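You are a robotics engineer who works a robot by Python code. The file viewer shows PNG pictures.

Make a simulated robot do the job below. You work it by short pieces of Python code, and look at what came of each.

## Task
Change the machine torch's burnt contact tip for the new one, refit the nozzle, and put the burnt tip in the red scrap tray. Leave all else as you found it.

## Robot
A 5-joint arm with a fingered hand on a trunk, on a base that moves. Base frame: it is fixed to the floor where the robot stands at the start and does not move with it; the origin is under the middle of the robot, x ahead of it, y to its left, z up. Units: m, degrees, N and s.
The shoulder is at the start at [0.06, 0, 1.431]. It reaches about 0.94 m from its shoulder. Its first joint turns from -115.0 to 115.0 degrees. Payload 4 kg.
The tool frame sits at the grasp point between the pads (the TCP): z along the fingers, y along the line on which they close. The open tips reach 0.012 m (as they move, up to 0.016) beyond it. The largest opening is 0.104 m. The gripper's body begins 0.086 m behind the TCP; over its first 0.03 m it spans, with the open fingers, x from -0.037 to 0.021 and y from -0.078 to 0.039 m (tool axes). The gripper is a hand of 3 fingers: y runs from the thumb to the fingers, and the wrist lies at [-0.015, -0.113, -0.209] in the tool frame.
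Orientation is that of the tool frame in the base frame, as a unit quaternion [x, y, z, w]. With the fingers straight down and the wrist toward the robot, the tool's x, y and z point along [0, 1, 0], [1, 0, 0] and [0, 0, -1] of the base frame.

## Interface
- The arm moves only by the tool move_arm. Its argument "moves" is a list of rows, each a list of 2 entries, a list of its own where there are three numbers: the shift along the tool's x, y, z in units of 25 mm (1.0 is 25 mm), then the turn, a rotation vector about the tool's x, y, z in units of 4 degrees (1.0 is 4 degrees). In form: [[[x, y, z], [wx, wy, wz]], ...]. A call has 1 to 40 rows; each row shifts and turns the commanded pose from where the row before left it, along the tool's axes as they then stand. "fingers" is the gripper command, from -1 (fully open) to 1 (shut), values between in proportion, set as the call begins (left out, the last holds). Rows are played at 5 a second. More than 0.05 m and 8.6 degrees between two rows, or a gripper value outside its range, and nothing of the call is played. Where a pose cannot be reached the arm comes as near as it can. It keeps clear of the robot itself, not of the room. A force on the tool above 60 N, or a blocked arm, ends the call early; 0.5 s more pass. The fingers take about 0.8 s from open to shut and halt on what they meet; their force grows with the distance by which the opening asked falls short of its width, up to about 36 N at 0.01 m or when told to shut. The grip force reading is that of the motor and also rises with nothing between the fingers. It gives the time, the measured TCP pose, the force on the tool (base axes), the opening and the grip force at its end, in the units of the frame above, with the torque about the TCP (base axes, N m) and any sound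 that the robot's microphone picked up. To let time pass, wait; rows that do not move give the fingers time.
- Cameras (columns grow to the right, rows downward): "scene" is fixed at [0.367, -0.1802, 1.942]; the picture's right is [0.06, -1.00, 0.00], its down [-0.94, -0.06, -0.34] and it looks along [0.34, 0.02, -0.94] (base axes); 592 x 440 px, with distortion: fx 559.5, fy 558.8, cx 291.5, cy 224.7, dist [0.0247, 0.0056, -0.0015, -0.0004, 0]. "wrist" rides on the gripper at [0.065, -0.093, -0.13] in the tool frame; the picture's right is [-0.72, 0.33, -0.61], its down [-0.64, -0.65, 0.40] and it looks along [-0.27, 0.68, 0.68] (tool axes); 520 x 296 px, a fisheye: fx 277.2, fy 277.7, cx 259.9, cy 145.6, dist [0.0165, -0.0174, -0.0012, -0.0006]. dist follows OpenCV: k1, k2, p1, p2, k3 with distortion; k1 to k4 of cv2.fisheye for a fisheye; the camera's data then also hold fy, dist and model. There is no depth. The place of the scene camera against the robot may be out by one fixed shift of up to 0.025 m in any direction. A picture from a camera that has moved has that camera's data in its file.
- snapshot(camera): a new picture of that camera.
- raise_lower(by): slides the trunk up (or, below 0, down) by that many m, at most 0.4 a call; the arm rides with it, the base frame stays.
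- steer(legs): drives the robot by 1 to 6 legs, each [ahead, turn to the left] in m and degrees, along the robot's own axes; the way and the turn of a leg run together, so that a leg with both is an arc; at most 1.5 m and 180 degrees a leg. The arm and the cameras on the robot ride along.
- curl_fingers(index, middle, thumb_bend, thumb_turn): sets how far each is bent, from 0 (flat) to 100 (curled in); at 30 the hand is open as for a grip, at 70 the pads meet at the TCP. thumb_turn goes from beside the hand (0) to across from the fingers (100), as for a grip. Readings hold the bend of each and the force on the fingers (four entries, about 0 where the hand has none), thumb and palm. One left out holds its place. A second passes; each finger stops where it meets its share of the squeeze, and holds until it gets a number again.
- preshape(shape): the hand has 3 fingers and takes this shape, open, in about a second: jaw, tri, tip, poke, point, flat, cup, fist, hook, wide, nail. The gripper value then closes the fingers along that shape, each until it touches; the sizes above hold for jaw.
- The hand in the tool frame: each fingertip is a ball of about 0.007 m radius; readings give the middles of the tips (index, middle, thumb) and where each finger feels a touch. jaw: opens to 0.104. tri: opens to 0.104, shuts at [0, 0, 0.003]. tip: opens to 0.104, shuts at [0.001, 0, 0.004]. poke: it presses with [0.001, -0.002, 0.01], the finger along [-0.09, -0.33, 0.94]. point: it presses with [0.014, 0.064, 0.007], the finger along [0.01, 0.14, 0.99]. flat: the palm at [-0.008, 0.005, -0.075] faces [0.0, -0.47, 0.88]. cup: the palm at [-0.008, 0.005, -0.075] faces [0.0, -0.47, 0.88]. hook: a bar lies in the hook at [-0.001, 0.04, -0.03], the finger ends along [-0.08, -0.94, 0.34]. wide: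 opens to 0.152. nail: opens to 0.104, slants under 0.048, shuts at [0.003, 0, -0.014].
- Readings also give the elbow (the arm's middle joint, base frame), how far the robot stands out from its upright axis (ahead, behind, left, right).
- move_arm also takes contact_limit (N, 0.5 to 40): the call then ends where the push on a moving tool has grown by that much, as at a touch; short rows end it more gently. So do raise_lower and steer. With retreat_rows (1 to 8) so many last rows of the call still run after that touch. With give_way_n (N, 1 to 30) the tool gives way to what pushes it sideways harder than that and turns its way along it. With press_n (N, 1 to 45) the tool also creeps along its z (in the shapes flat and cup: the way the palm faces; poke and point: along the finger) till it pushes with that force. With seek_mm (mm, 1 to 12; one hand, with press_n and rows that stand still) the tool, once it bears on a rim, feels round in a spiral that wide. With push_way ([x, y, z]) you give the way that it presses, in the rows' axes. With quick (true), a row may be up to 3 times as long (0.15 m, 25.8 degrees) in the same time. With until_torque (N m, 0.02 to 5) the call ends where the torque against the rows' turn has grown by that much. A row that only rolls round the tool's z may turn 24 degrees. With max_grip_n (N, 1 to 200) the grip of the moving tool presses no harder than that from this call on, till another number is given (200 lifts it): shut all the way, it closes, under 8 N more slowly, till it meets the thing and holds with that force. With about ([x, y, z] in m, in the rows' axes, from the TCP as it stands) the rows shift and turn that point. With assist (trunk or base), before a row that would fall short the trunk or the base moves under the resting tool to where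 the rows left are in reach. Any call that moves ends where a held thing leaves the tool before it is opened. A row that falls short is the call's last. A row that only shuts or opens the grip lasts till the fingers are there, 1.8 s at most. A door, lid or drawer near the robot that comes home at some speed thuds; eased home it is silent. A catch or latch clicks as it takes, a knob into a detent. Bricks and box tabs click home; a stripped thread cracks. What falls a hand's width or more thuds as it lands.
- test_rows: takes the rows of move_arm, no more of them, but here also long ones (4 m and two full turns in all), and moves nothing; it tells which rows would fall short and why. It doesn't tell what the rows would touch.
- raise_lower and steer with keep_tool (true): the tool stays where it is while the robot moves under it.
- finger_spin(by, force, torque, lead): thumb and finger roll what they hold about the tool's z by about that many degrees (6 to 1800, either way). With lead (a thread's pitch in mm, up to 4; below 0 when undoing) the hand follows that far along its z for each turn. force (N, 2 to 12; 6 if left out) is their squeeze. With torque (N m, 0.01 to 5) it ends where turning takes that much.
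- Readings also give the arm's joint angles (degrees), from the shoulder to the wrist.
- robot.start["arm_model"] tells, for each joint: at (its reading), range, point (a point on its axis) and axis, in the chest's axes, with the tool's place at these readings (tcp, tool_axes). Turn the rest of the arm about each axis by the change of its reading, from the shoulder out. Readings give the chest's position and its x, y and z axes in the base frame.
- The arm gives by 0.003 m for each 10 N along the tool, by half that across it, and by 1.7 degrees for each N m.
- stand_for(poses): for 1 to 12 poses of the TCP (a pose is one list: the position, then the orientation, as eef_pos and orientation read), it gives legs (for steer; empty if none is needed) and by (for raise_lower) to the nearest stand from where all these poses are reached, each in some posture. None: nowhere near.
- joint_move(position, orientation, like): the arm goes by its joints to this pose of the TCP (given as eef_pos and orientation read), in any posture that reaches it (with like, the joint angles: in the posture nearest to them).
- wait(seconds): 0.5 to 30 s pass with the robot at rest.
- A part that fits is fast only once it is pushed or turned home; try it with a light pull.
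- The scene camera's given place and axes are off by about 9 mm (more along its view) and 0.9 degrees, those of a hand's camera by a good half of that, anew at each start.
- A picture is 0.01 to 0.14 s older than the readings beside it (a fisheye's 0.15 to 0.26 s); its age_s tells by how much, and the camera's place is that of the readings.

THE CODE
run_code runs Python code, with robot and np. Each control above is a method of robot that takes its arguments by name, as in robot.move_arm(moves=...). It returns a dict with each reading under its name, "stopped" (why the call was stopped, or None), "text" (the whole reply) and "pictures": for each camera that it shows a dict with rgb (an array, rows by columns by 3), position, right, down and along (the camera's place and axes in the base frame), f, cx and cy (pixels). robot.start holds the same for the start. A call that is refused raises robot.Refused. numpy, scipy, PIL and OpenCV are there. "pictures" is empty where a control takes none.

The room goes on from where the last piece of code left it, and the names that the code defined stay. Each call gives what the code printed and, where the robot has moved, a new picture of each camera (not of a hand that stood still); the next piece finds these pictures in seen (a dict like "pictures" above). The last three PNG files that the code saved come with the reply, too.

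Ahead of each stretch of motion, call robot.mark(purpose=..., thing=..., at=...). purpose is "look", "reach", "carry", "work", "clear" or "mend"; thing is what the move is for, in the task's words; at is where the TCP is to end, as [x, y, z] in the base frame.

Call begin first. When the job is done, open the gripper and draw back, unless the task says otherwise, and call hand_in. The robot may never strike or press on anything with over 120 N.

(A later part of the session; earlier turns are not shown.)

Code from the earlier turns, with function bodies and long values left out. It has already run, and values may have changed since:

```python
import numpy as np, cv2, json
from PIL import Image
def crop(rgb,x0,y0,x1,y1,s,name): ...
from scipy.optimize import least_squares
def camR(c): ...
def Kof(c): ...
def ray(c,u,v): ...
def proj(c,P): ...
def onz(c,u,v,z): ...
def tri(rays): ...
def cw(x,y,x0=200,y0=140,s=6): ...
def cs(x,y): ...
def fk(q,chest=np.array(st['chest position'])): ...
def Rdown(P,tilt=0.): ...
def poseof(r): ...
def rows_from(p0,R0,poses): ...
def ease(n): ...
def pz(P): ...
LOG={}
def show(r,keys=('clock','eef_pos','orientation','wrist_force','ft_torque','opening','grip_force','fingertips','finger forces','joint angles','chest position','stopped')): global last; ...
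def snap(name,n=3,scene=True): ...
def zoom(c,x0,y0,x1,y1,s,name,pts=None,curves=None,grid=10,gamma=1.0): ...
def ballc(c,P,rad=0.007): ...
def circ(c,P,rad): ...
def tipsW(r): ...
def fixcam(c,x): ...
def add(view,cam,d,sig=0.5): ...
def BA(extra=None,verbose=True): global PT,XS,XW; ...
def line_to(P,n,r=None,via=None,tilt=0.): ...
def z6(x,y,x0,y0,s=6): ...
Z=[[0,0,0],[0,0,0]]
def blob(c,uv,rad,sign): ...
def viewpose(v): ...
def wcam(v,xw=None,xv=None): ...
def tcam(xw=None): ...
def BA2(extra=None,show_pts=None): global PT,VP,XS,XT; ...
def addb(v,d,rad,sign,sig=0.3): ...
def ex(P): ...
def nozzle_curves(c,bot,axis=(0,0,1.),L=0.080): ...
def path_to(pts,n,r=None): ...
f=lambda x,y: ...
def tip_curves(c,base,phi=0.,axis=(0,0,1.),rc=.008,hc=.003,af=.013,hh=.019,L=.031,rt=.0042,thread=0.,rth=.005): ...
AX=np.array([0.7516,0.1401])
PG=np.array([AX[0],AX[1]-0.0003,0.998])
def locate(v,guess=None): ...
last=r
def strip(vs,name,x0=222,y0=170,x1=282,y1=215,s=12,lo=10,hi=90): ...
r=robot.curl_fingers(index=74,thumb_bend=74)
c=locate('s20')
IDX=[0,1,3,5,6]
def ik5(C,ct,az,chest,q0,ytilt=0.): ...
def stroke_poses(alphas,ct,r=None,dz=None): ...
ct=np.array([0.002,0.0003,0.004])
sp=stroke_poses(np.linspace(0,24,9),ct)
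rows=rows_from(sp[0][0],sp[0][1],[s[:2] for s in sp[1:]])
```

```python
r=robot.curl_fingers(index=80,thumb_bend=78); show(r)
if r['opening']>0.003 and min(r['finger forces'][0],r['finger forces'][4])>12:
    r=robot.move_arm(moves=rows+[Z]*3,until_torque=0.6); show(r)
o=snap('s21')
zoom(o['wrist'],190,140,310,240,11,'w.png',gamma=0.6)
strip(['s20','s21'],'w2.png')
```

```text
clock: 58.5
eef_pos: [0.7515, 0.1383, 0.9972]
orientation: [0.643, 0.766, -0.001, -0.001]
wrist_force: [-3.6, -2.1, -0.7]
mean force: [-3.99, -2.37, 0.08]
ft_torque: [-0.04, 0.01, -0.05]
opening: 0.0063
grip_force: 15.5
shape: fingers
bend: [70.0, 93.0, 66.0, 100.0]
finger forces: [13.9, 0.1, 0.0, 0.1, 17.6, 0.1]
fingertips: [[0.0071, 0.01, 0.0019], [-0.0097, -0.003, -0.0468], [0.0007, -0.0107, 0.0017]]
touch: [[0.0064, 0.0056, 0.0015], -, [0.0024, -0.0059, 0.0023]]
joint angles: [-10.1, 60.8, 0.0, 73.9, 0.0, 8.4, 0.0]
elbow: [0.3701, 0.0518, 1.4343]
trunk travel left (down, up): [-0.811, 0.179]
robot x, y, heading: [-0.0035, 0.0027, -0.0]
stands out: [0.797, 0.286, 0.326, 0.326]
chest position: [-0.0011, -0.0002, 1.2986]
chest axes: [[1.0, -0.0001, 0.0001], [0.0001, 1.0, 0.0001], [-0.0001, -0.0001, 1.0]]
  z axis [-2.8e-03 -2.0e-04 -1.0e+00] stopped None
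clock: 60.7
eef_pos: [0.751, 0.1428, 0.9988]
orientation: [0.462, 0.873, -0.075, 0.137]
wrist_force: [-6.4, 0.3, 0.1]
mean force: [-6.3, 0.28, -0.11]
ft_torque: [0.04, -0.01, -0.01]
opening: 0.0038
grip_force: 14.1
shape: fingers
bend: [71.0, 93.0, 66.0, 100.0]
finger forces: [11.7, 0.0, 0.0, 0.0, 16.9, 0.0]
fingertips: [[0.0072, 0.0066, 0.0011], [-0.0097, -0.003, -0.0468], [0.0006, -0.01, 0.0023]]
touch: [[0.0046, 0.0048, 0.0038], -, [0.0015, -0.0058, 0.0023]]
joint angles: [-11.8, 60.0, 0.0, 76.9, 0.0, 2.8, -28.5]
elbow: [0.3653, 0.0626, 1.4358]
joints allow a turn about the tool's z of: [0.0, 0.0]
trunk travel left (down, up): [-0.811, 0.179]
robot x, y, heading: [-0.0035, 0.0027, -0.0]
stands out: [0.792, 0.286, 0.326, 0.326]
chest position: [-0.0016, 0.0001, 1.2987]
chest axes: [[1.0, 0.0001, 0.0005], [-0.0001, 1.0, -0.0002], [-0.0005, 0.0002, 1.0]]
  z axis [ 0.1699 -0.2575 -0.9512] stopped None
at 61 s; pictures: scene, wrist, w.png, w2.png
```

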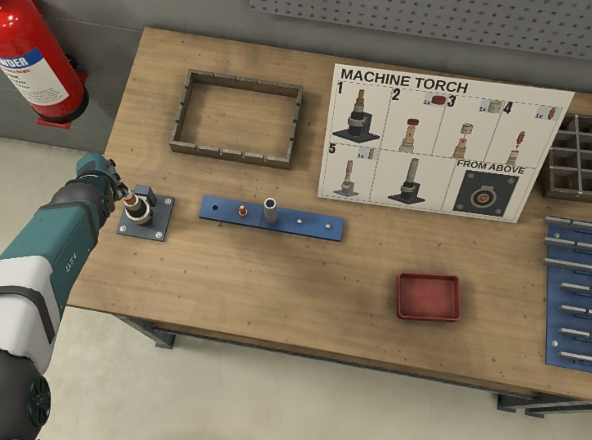

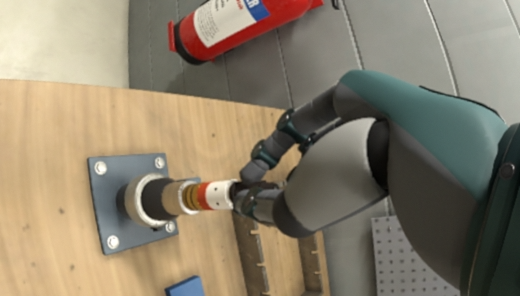

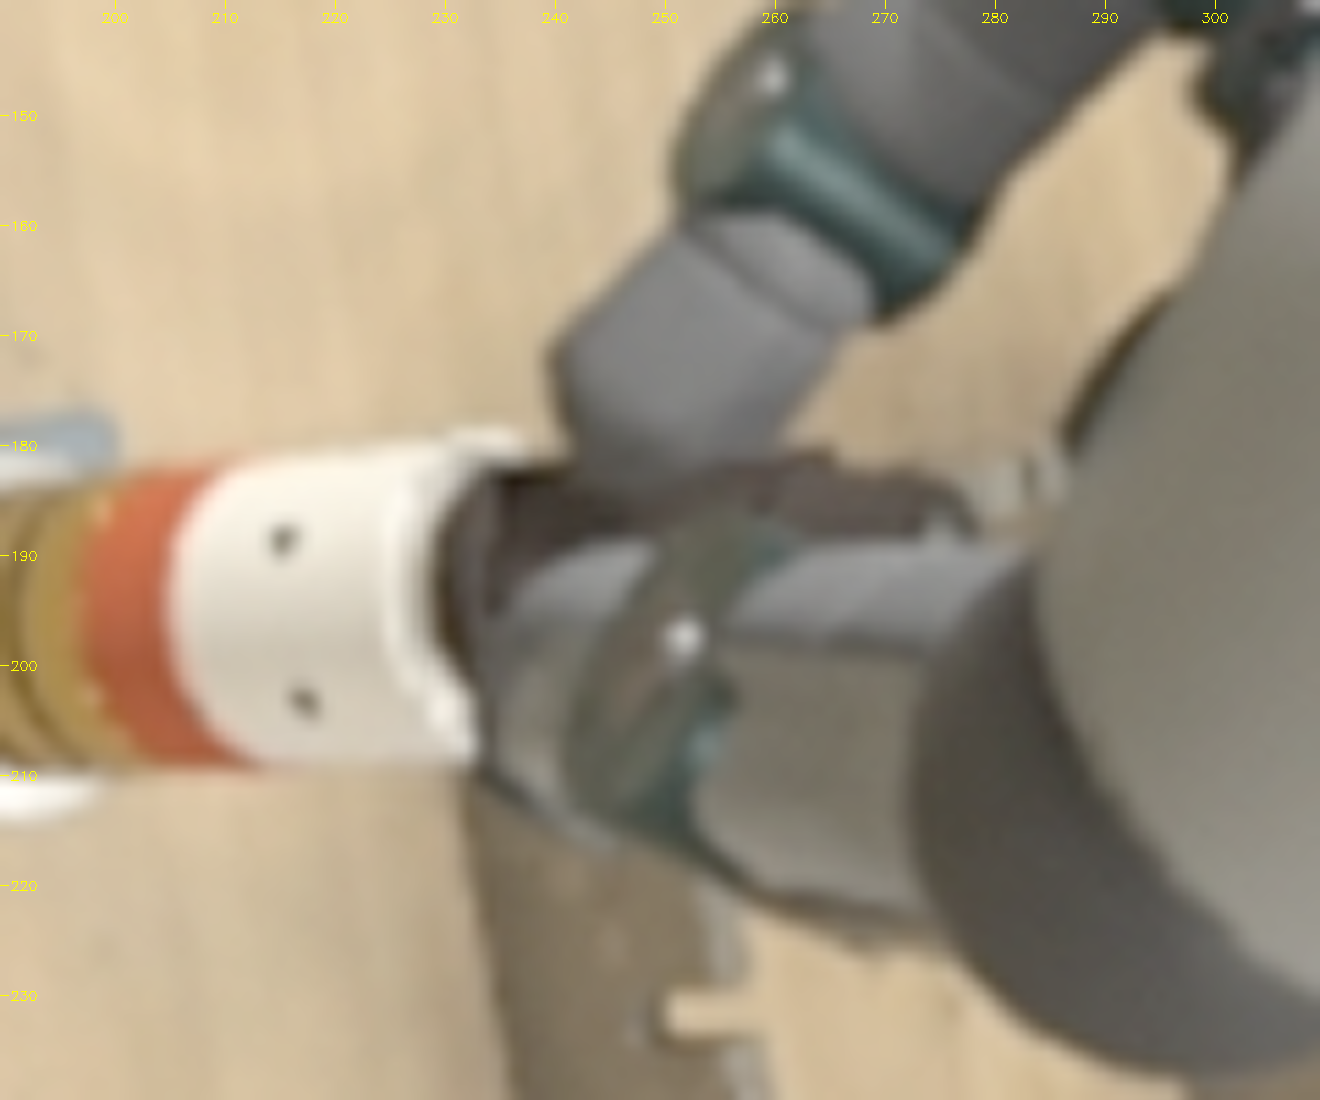

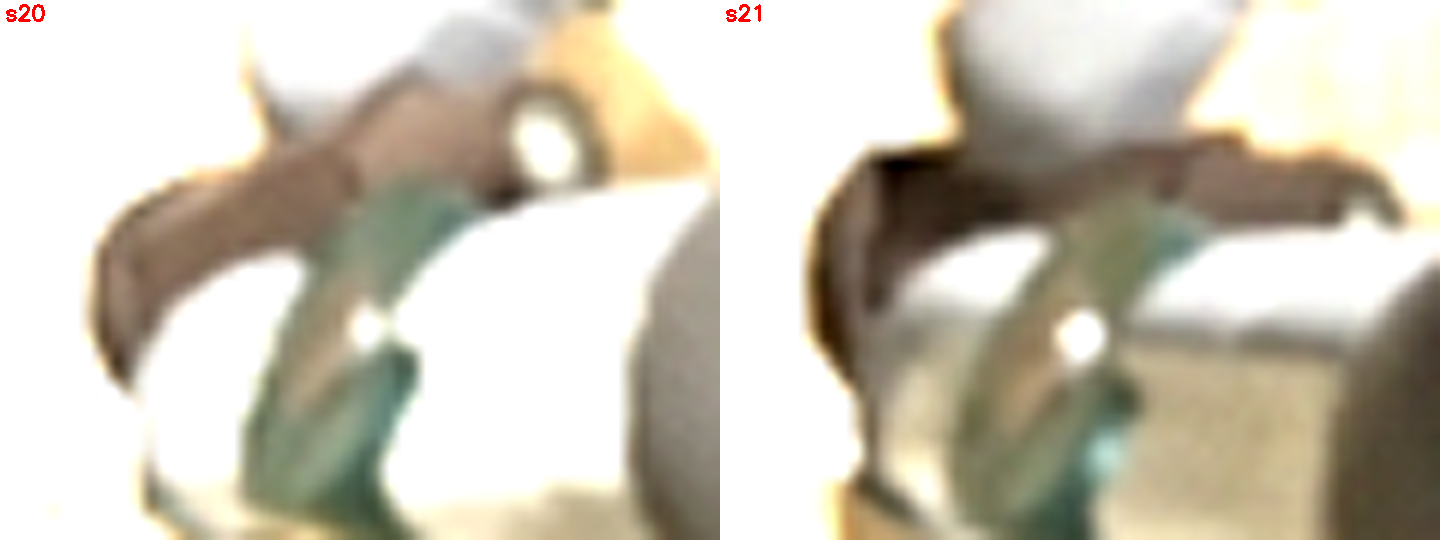

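```python
back=rows_from(sp[-1][0],sp[-1][1],[s[:2] for s in (sp[6],sp[4],sp[2],sp[0])])
r=robot.move_arm(moves=[Z]+back,fingers=0.5); show(r)
o=snap('s22'); c=locate('s22')
print('axis in tool',(c['R'].T@(np.r_[AX,0.994]-c['p'])).round(4))
zoom(c,190,140,310,240,11,'w.png',gamma=0.6,curves=tip_curves(c,[AX[0],AX[1],0.981],af=.012,hh=.02,phi=25))
strip(['s16','s22'],'w2.png')
```

```text
clock: 62.6
eef_pos: [0.755, 0.1398, 0.9988]
orientation: [0.642, 0.766, 0.002, -0.001]
wrist_force: [-1.2, 0.0, 0.4]
ft_torque: [-0.02, -0.01, 0.01]
opening: 0.0273
grip_force: 0.1
shape: tip
bend: [60.0, 93.0, 59.0, 100.0]
finger forces: [0.0, 0.0, 0.1, 0.0, 0.0, 0.1]
fingertips: [[0.0004, 0.0204, 0.004], [-0.0097, -0.003, -0.0468], [0.0001, -0.0213, 0.0015]]
joint angles: [-10.2, 60.9, 0.0, 73.8, 0.0, 8.3, 0.2]
elbow: [0.3673, 0.0529, 1.4287]
joints allow a turn about the tool's z of: [0.0, 0.0]
trunk travel left (down, up): [-0.811, 0.179]
robot x, y, heading: [-0.0035, 0.0027, -0.0]
stands out: [0.798, 0.286, 0.326, 0.326]
chest position: [-0.0011, 0.0001, 1.2987]
chest axes: [[1.0, 0.0, 0.0], [0.0, 1.0, -0.0001], [0.0, 0.0001, 1.0]]
  z axis [ 0.001   0.0044 -1.    ] stopped None
s22 ['b1', 'b2', 'b4', 'sp1', 'sp2', 'hole'] cost 6.8 TCP [0.7531 0.139  0.9987] z [-0.0014 -0.0017 -1.    ]
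axis in tool [ 0.0014 -0.0012  0.0047]
at 63 s; pictures: scene, wrist, w.png, w2.png
```

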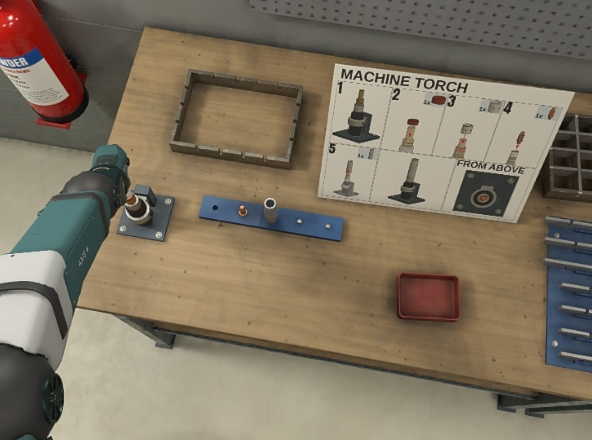

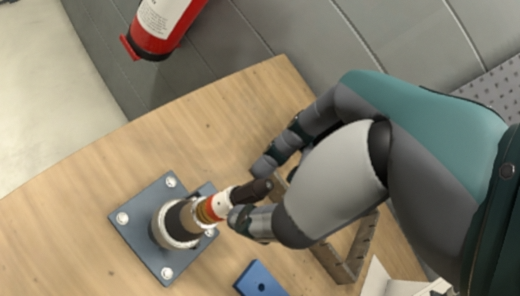

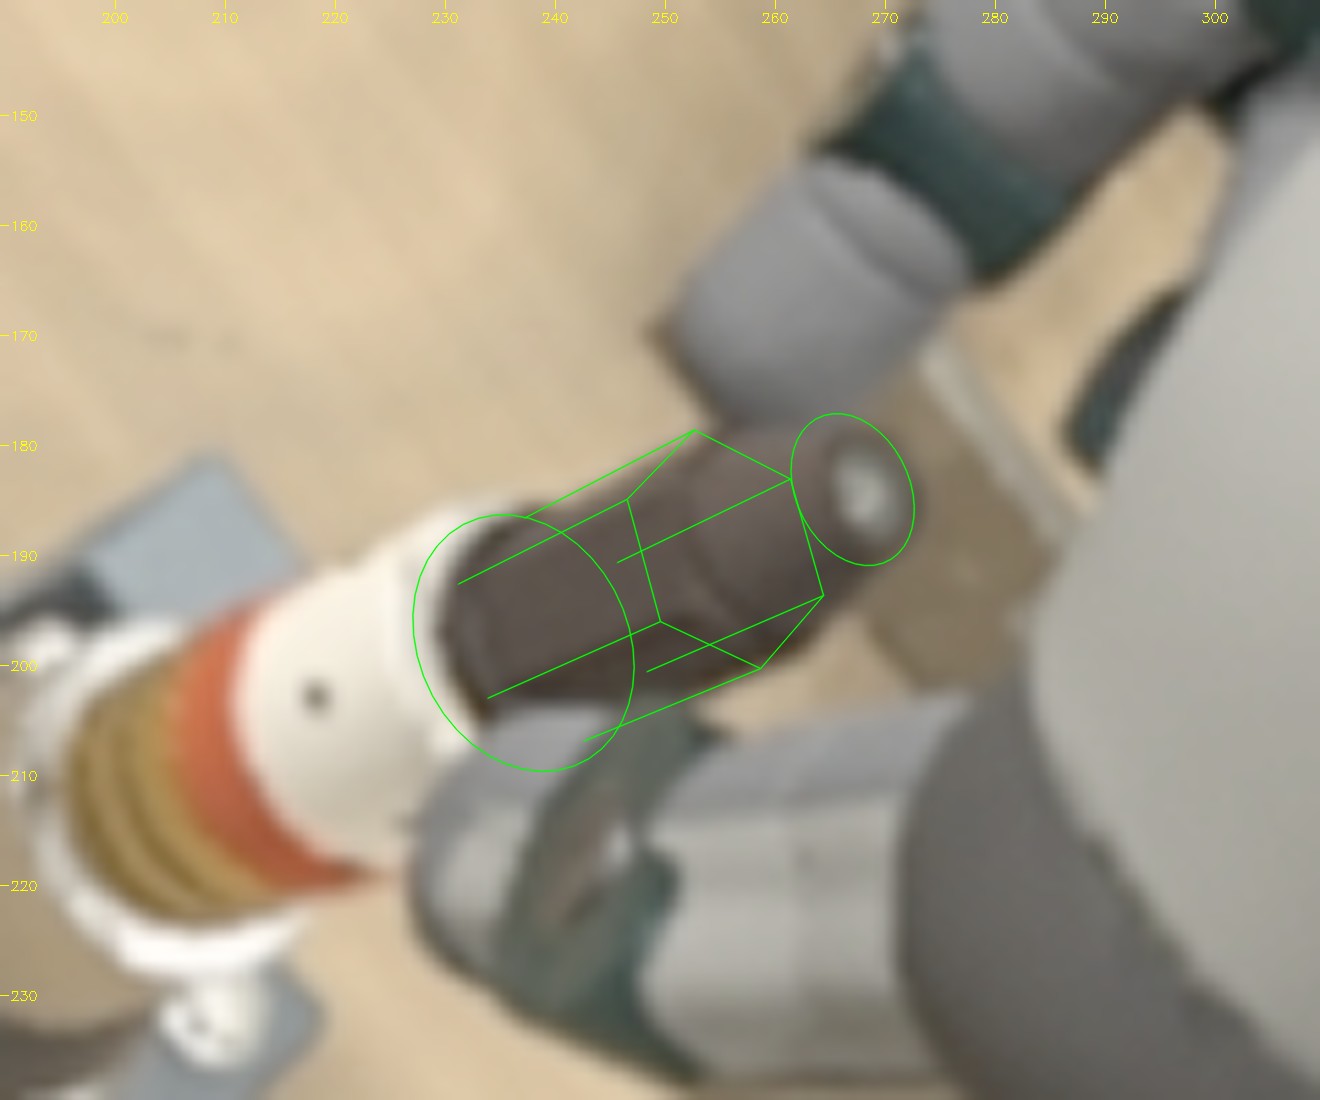

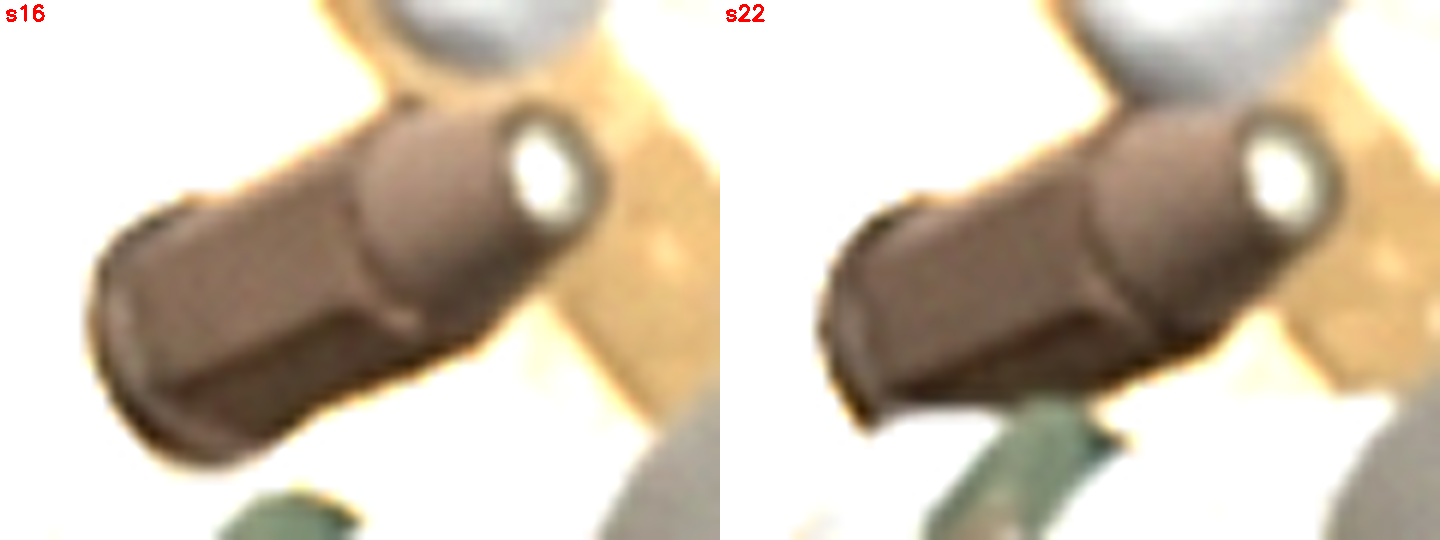

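```python
def spose(alpha,ct,C,r=None):
    r=r or last; Rn=Rdown(C); az0=np.arctan2(Rn[1,1],Rn[0,1])
    q,(p,R),cost=ik5(np.array(C,float),np.array(ct),az0+np.radians(alpha),np.array(r['chest position']),r['joint angles']); assert cost<1e-8
    u,_,vt=np.linalg.svd(R); return p,u@vt
CT=np.array([0.0003,-0.0005,0.0035]); CH=np.array([0.7516,0.1399,0.9935])
c=wcam('s22'); p0=c['p']; R0=Rdown(p0)
poses=[spose(a,CT,CH) for a in (-4,-10,-16,-21,-25,-28)]
rows=rows_from(p0,R0,poses)
robot.mark(purpose='work',thing='burnt contact tip',at=poses[-1][0].tolist())
r=robot.move_arm(moves=rows); show(r)
o=snap('s23'); c=locate('s23')
print('axis in tool',(c['R'].T@(CH-c['p'])).round(4))
zoom(c,190,140,310,240,11,'w.png',gamma=0.6,curves=tip_curves(c,[AX[0],AX[1],0.981],af=.012,hh=.02,phi=25))
```

```text
clock: 64.3
eef_pos: [0.7509, 0.1375, 0.9971]
orientation: [0.793, 0.578, 0.154, -0.113]
wrist_force: [-0.7, 0.0, -0.3]
ft_torque: [-0.01, 0.0, 0.02]
opening: 0.0278
grip_force: 0.1
shape: tip
bend: [60.0, 93.0, 59.0, 100.0]
finger forces: [0.0, 0.0, 0.0, 0.0, 0.0, 0.0]
fingertips: [[0.0004, 0.0204, 0.004], [-0.0097, -0.003, -0.0468], [0.0001, -0.0213, 0.0015]]
joint angles: [-8.7, 59.3, 0.0, 82.0, 0.0, -3.4, 34.0]
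elbow: [0.3673, 0.0436, 1.4411]
joints allow a turn about the tool's z of: [0.0, 0.0]
trunk travel left (down, up): [-0.811, 0.179]
robot x, y, heading: [-0.0035, 0.0027, -0.0]
stands out: [0.795, 0.286, 0.326, 0.326]
chest position: [-0.001, -0.0, 1.2987]
chest axes: [[1.0, 0.0, 0.0], [0.0, 1.0, -0.0001], [0.0, 0.0001, 1.0]]
  z axis [ 0.1137  0.3575 -0.927 ] stopped None
s23 ['b1', 'b4', 'sp1', 'hole'] cost 3.4 TCP [0.7511 0.1378 0.9976] z [ 0.1108  0.358  -0.9271]
axis in tool [ 0.0004 -0.0001  0.0046]
at 64 s; pictures: scene, wrist, w.png
```

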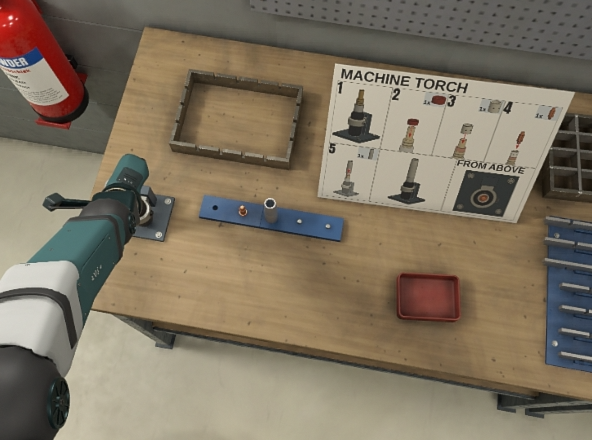

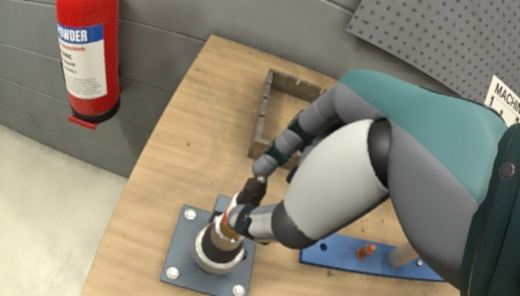

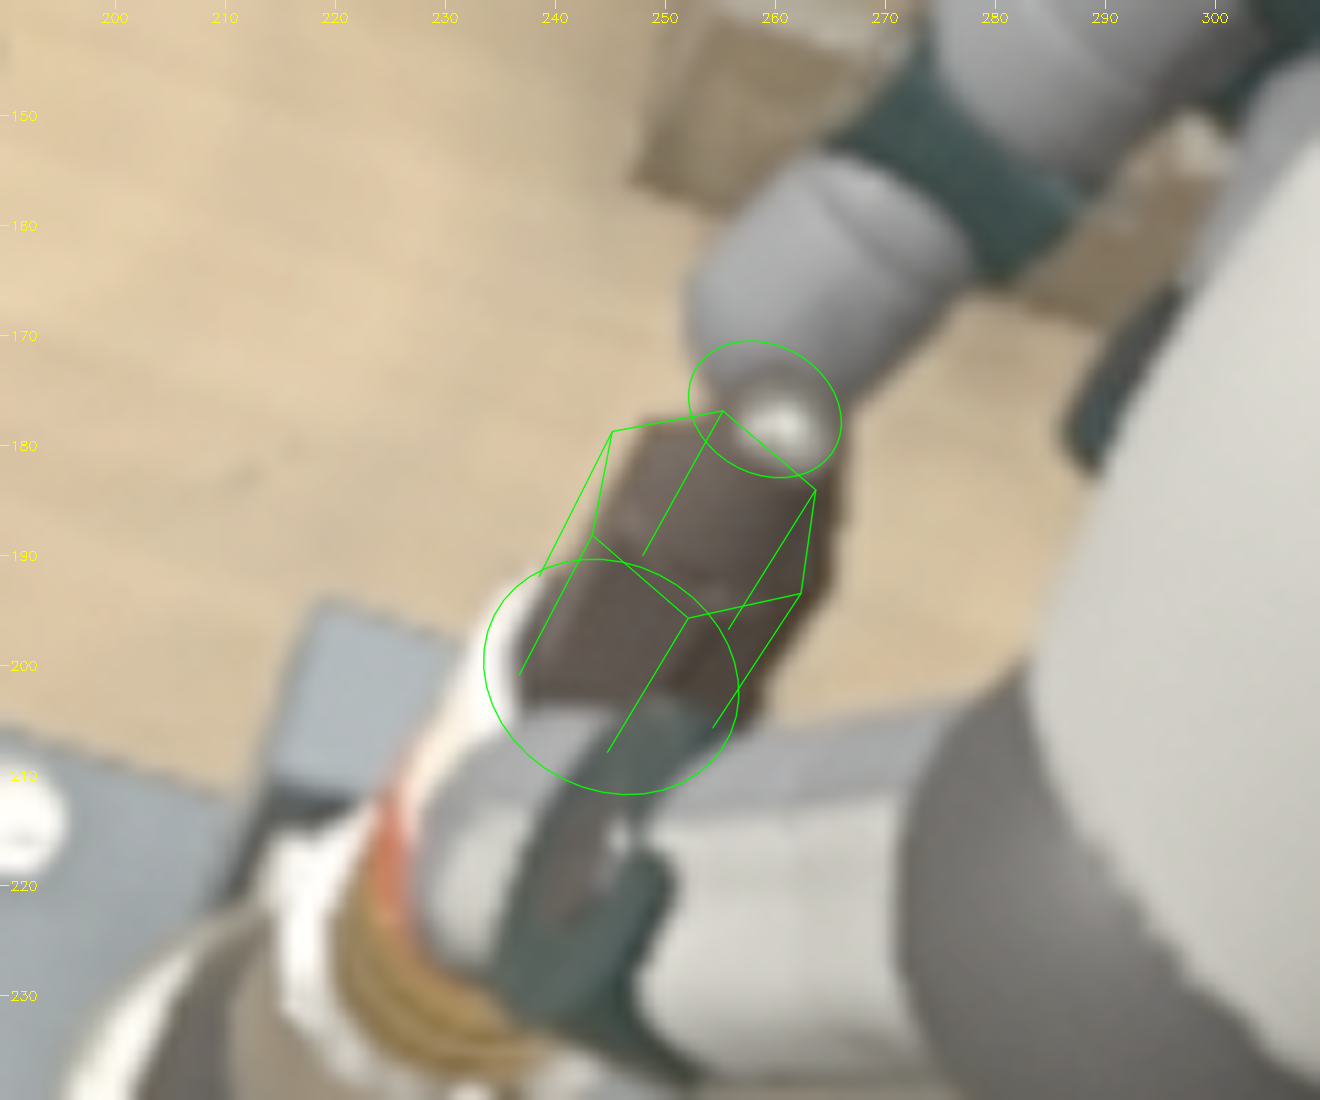

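```python
r=robot.move_arm(moves=[Z]*8,fingers=1,max_grip_n=200); show(r)
o=snap('s24'); c=locate('s24')
zoom(c,190,140,310,240,11,'w.png',gamma=0.6)
```

```text
clock: 67.0
eef_pos: [0.7513, 0.1383, 0.9955]
orientation: [0.793, 0.578, 0.154, -0.112]
wrist_force: [-0.9, 0.6, -0.6]
mean force: [0.73, 0.94, 0.22]
ft_torque: [-0.06, -0.1, -0.08]
opening: 0.007
grip_force: 36.0
shape: tip
bend: [68.0, 100.0, 65.0, 100.0]
finger forces: [29.9, 0.0, 0.1, 0.0, 30.7, 0.0]
fingertips: [[0.0008, 0.0083, 0.0049], [-0.0079, -0.0021, -0.0599], [0.0023, -0.0124, 0.002]]
touch: [[0.0023, 0.0057, 0.0042], -, [0.002, -0.0089, 0.0025]]
joint angles: [-8.6, 59.4, 0.0, 81.9, 0.0, -3.6, 33.9]
elbow: [0.3659, 0.0458, 1.4365]
joints allow a turn about the tool's z of: [0.0, 0.0]
trunk travel left (down, up): [-0.811, 0.179]
robot x, y, heading: [-0.0035, 0.0027, -0.0]
stands out: [0.787, 0.286, 0.326, 0.326]
chest position: [-0.0007, 0.0003, 1.2986]
chest axes: [[1.0, -0.0001, -0.0002], [0.0001, 1.0, -0.0004], [0.0002, 0.0004, 1.0]]
  z axis [ 0.1149  0.3559 -0.9274] stopped None
s24 ['b1', 'b4', 'sp1', 'hole'] cost 0.5 TCP [0.7519 0.1379 0.996 ] z [ 0.117   0.3558 -0.9272]
at 67 s; pictures: scene, wrist, w.png
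```

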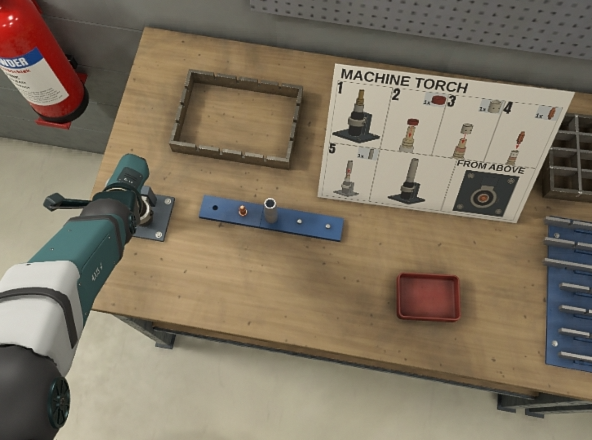

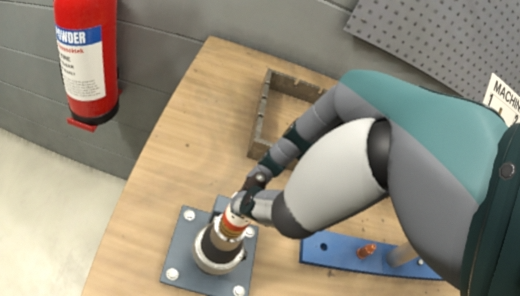

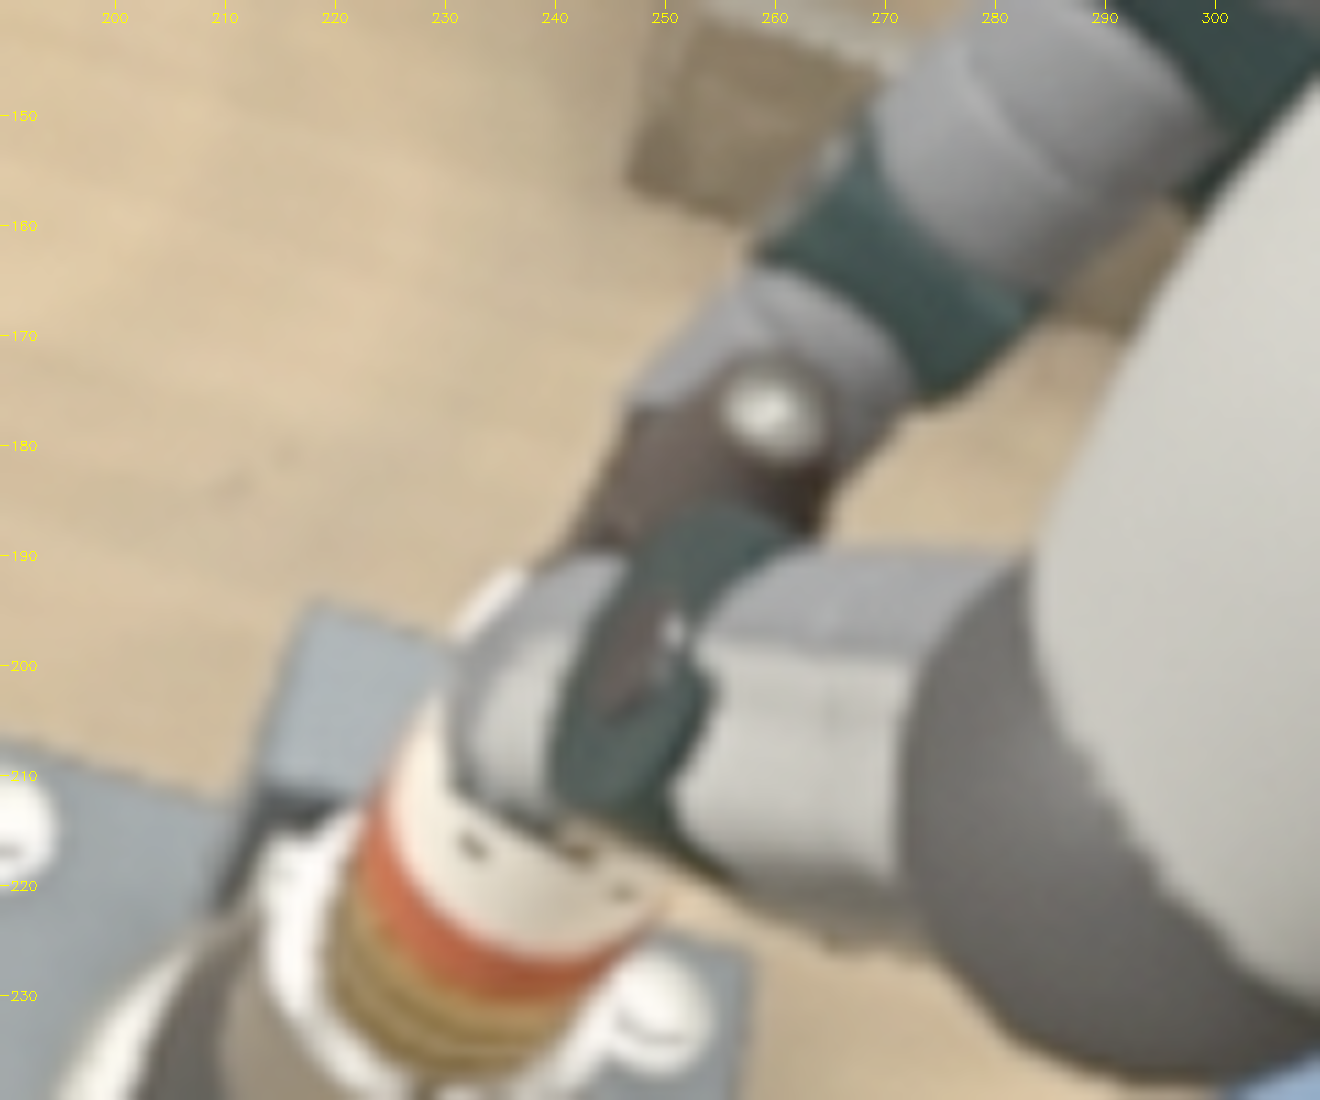

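```python
def brief(r):
    global last; last=r
    print(r['clock'],'F',r.get('mean force',r['wrist_force']),'T',r['ft_torque'],'op',r['opening'],'ff',r['finger forces'][0],r['finger forces'][1],r['finger forces'][4],'tips',r['fingertips'][0],r['fingertips'][2],r.get('heard',''),r['stopped'])
def srows(al,ct=None,C=None,dz=None):
    ps=[spose(a,CT if ct is None else ct,(CH if C is None else C)+[0,0,0 if dz is None else dz[i]]) for i,a in enumerate(al)]
    return rows_from(ps[0][0],ps[0][1],ps[1:])
for al in ((-28,-24,-20),(-20,-15,-10),(-10,-5,0)):
    r=robot.move_arm(moves=srows(al)); brief(r)
    if r['stopped']: break
o=snap('s25'); c=locate('s25')
zoom(c,190,140,310,240,11,'w.png',gamma=0.6)
strip(['s17','s25'],'w2.png')
```

```text
67.9 F [1.1, 6.7, -0.6] T [0.02, -0.05, -0.04] op 0.007 ff 28.0 0.0 29.5 tips [0.0021, 0.0089, 0.0041] [0.0013, -0.0115, 0.0022]  None
68.6 F [-1.8, 7.5, 0.4] T [0.05, -0.07, -0.08] op 0.0069 ff 28.3 0.0 30.0 tips [0.0021, 0.0081, 0.0032] [0.003, -0.0103, 0.0021]  None
69.4 F [-0.7, 6.9, 1.3] T [0.08, -0.03, -0.04] op 0.007 ff 28.4 0.1 29.1 tips [0.0009, 0.007, 0.0028] [0.006, -0.0091, 0.0017]  None
s25 ['b1', 'b2', 'b4', 'sp1', 'sp2', 'hole'] cost 9.2 TCP [0.7527 0.1427 0.9966] z [ 0.002   0.0095 -1.    ]
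at 69 s; pictures: scene, wrist, w.png, w2.png
```

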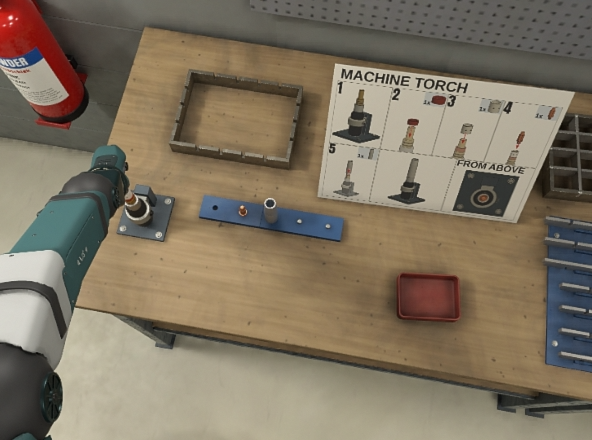

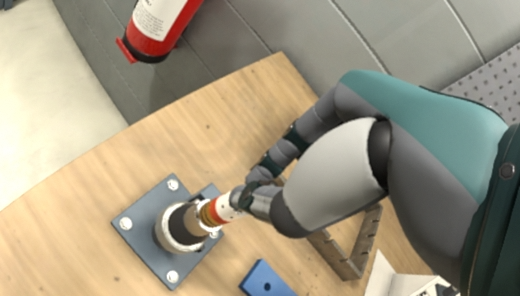

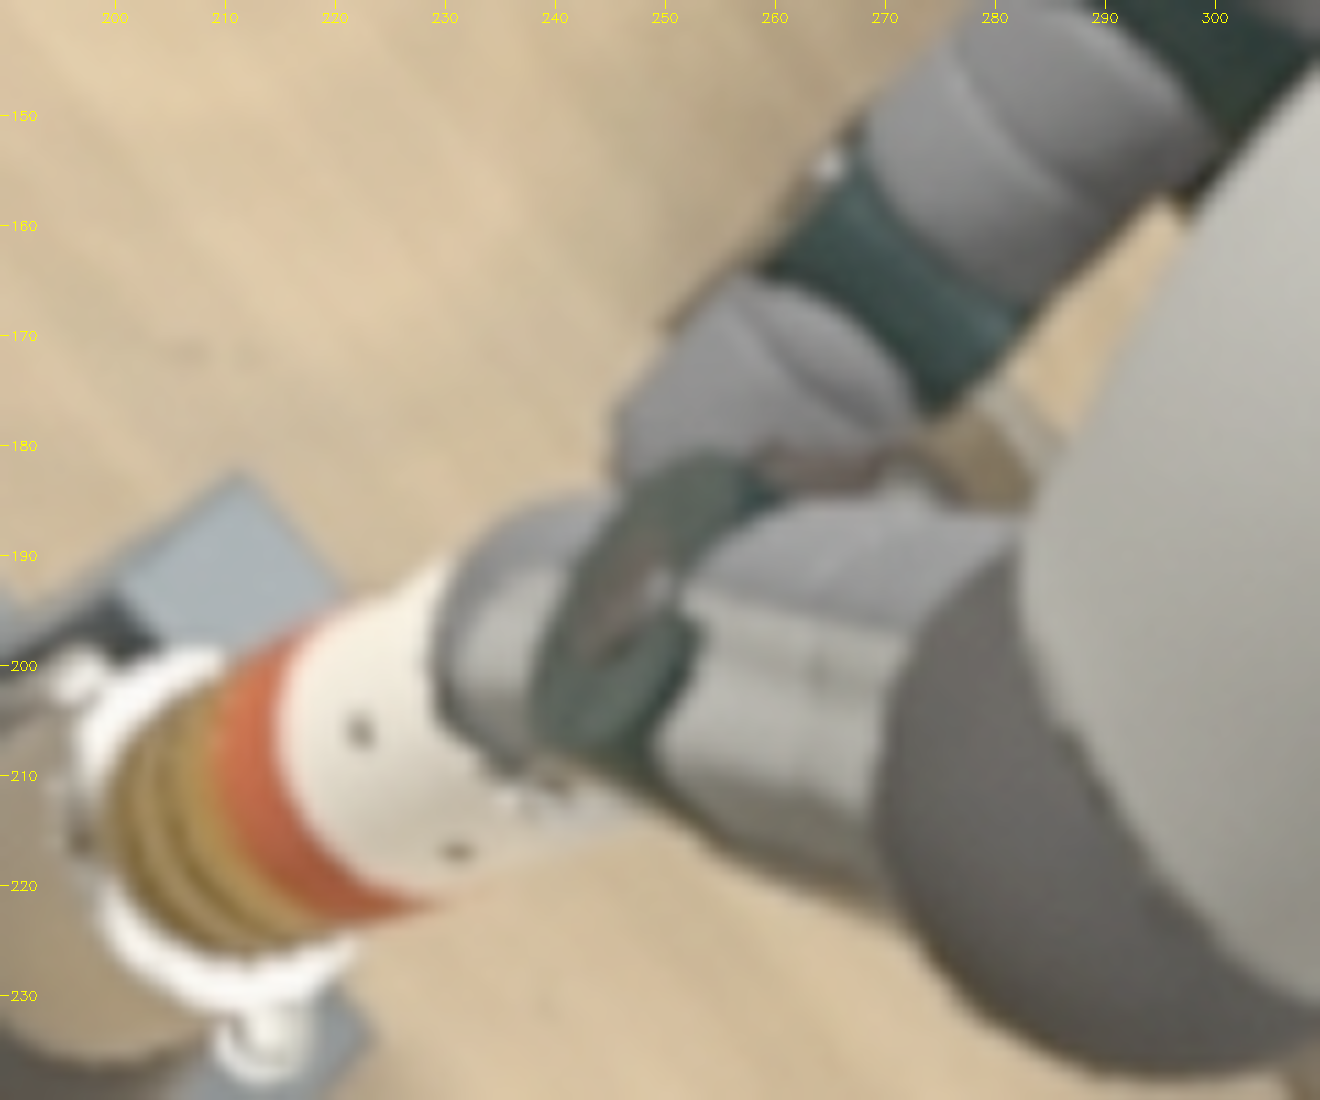

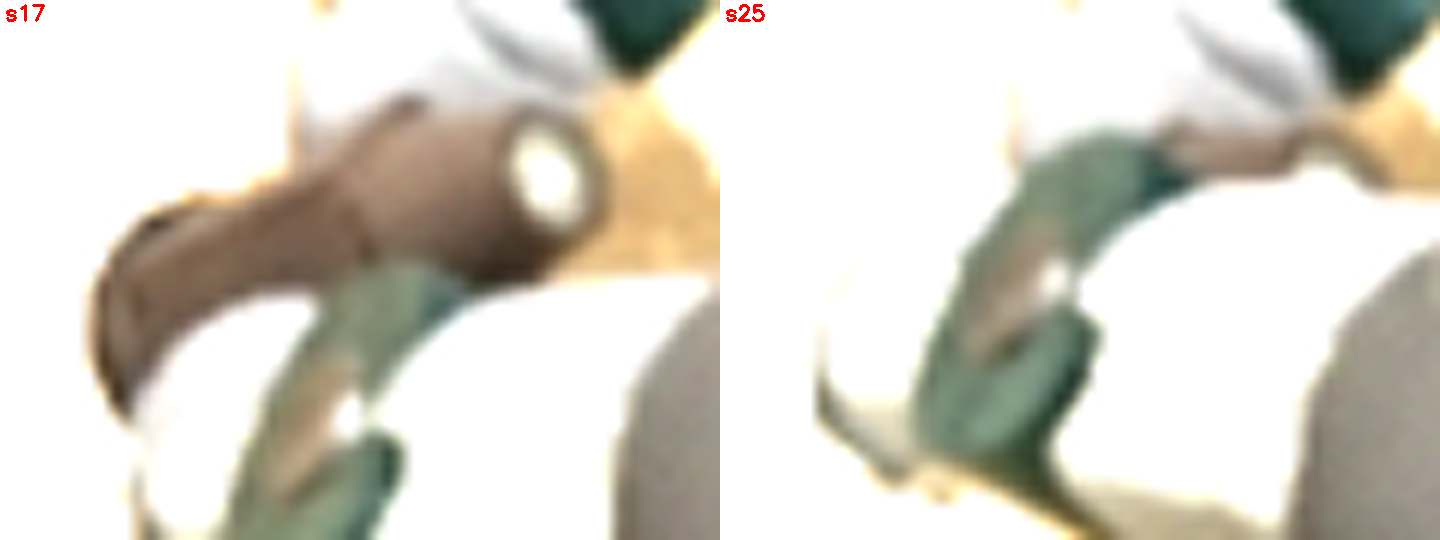

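```python
r=robot.move_arm(moves=[Z]*2,fingers=0.4); brief(r)
o=snap('s26'); c=locate('s26')
print('axis in tool',(c['R'].T@(CH-c['p'])).round(4))
zoom(c,190,140,310,240,11,'w.png',gamma=0.6,curves=tip_curves(c,[AX[0],AX[1],0.981],af=.012,hh=.02,phi=25))
strip(['s16','s26'],'w2.png')
```

```text
71.2 F [-0.32, 1.46, 0.2] T [-0.01, 0.04, -0.03] op 0.0335 ff 0.0 0.0 0.1 tips [0.0004, 0.0237, 0.0035] [-0.0003, -0.0234, 0.0036]  None
s26 ['b1', 'b2', 'b4', 'sp1', 'sp2', 'hole'] cost 1.3 TCP [0.7532 0.1412 0.9964] z [ 1.0e-04  1.5e-03 -1.0e+00]
axis in tool [-0.001  -0.0018  0.0029]
at 71 s; pictures: scene, wrist, w.png, w2.png
```

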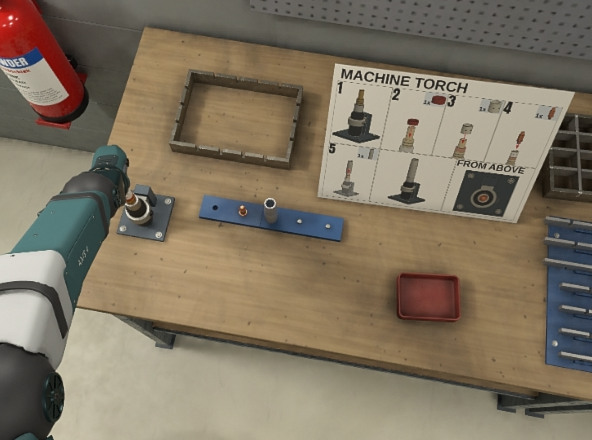

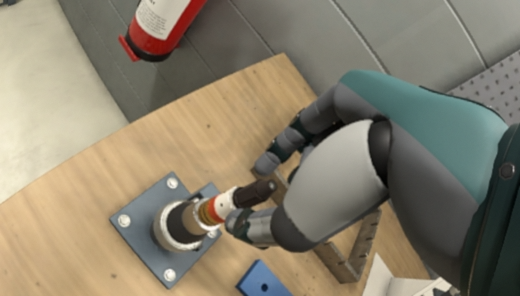

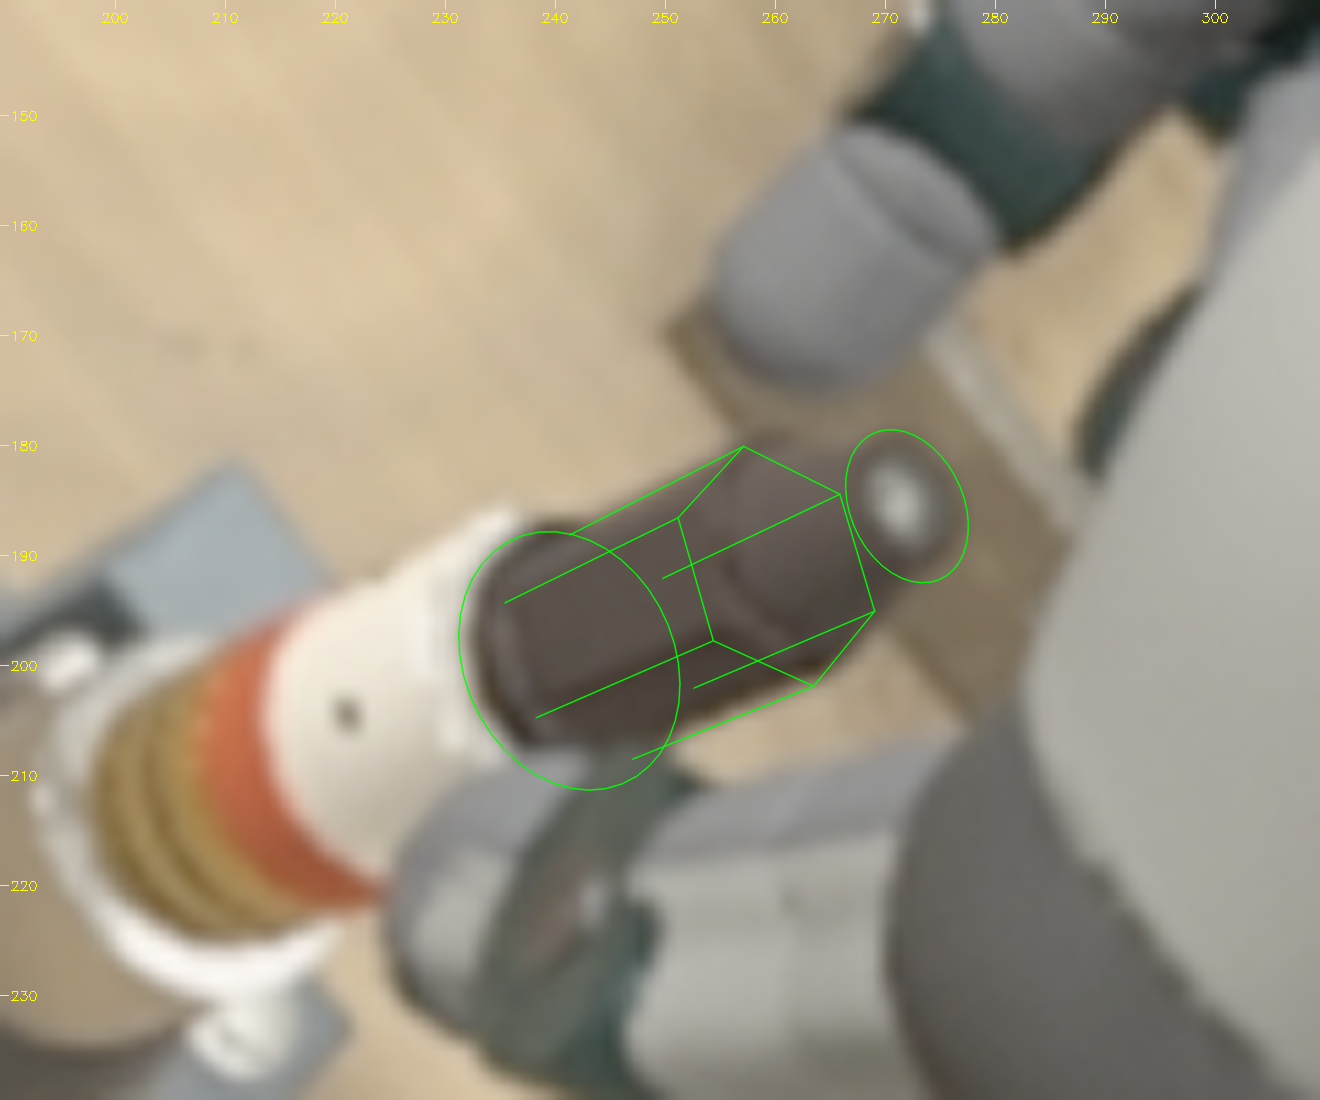

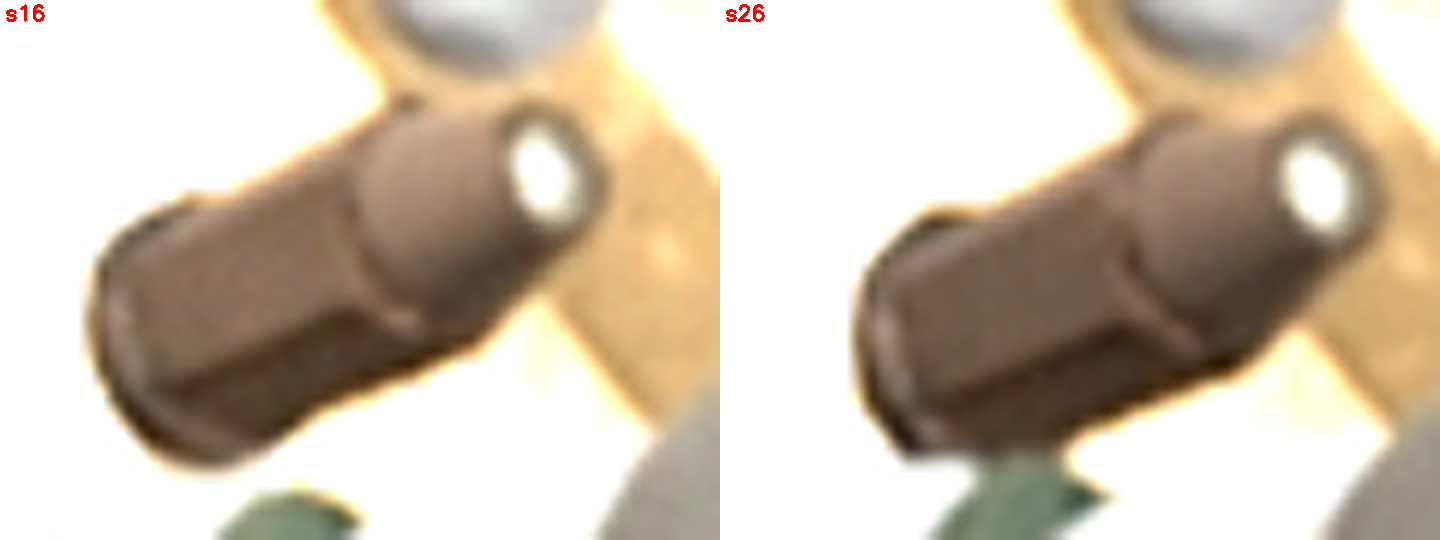

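```python
CJ=np.array([0.003,-0.001,0.004])
c=wcam('s26'); p0=c['p']; R0=Rdown(p0)
ct0=c['R'].T@(CH-c['p'])
poses=[spose(a,ct0+(CJ-ct0)*t,CH) for a,t in ((3,.3),(8,.7),(12,.95),(15,1))]
robot.mark(purpose='work',thing='burnt contact tip',at=poses[-1][0].tolist())
r=robot.move_arm(moves=rows_from(p0,R0,poses)); brief(r)
r=robot.preshape(shape='jaw'); show(r)
o=snap('s27'); c=locate('s27')
print('axis in tool',(c['R'].T@(CH-c['p'])).round(4))
zoom(c,190,140,310,240,11,'w.png',gamma=0.6,curves=tip_curves(c,[AX[0],AX[1],0.981],af=.012,hh=.02,phi=25))
```

```text
72.3 F [-0.2, 0.2, 0.5] T [-0.02, 0.02, 0.03] op 0.0336 ff 0.0 0.1 0.0 tips [0.0004, 0.0237, 0.0035] [-0.0003, -0.0234, 0.0036]  None
clock: 73.2
eef_pos: [0.7525, 0.1375, 0.9988]
orientation: [0.535, 0.84, -0.051, 0.08]
wrist_force: [0.4, 0.5, 0.4]
ft_torque: [0.01, -0.01, 0.04]
opening: 0.0958
grip_force: 0.0
shape: jaw
bend: [31.0, 35.0, 33.0, 97.0]
finger forces: [0.0, 0.0, 0.0, 0.0, 0.1, 0.0]
fingertips: [[0.0061, 0.0579, 0.0033], [-0.0111, 0.0523, 0.0049], [0.0005, -0.0578, 0.0021]]
joint angles: [-10.9, 60.6, 0.0, 74.6, 0.0, 6.5, -17.7]
elbow: [0.3665, 0.0589, 1.4356]
trunk travel left (down, up): [-0.811, 0.179]
robot x, y, heading: [-0.0035, 0.0027, -0.0]
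stands out: [0.825, 0.286, 0.326, 0.326]
chest position: [-0.0006, 0.0005, 1.2987]
chest axes: [[1.0, 0.0, -0.0001], [0.0, 1.0, -0.0001], [0.0001, 0.0001, 1.0]]
  z axis [ 0.0798 -0.1711 -0.982 ] stopped None
s27 ['b1', 'b2', 'b4', 'sp1', 'sp2'] cost 0.7 TCP [0.7529 0.1371 0.9988] z [ 0.0789 -0.1702 -0.9822]
axis in tool [0.004  0.0001 0.0046]
at 73 s; pictures: scene, wrist, w.png
```

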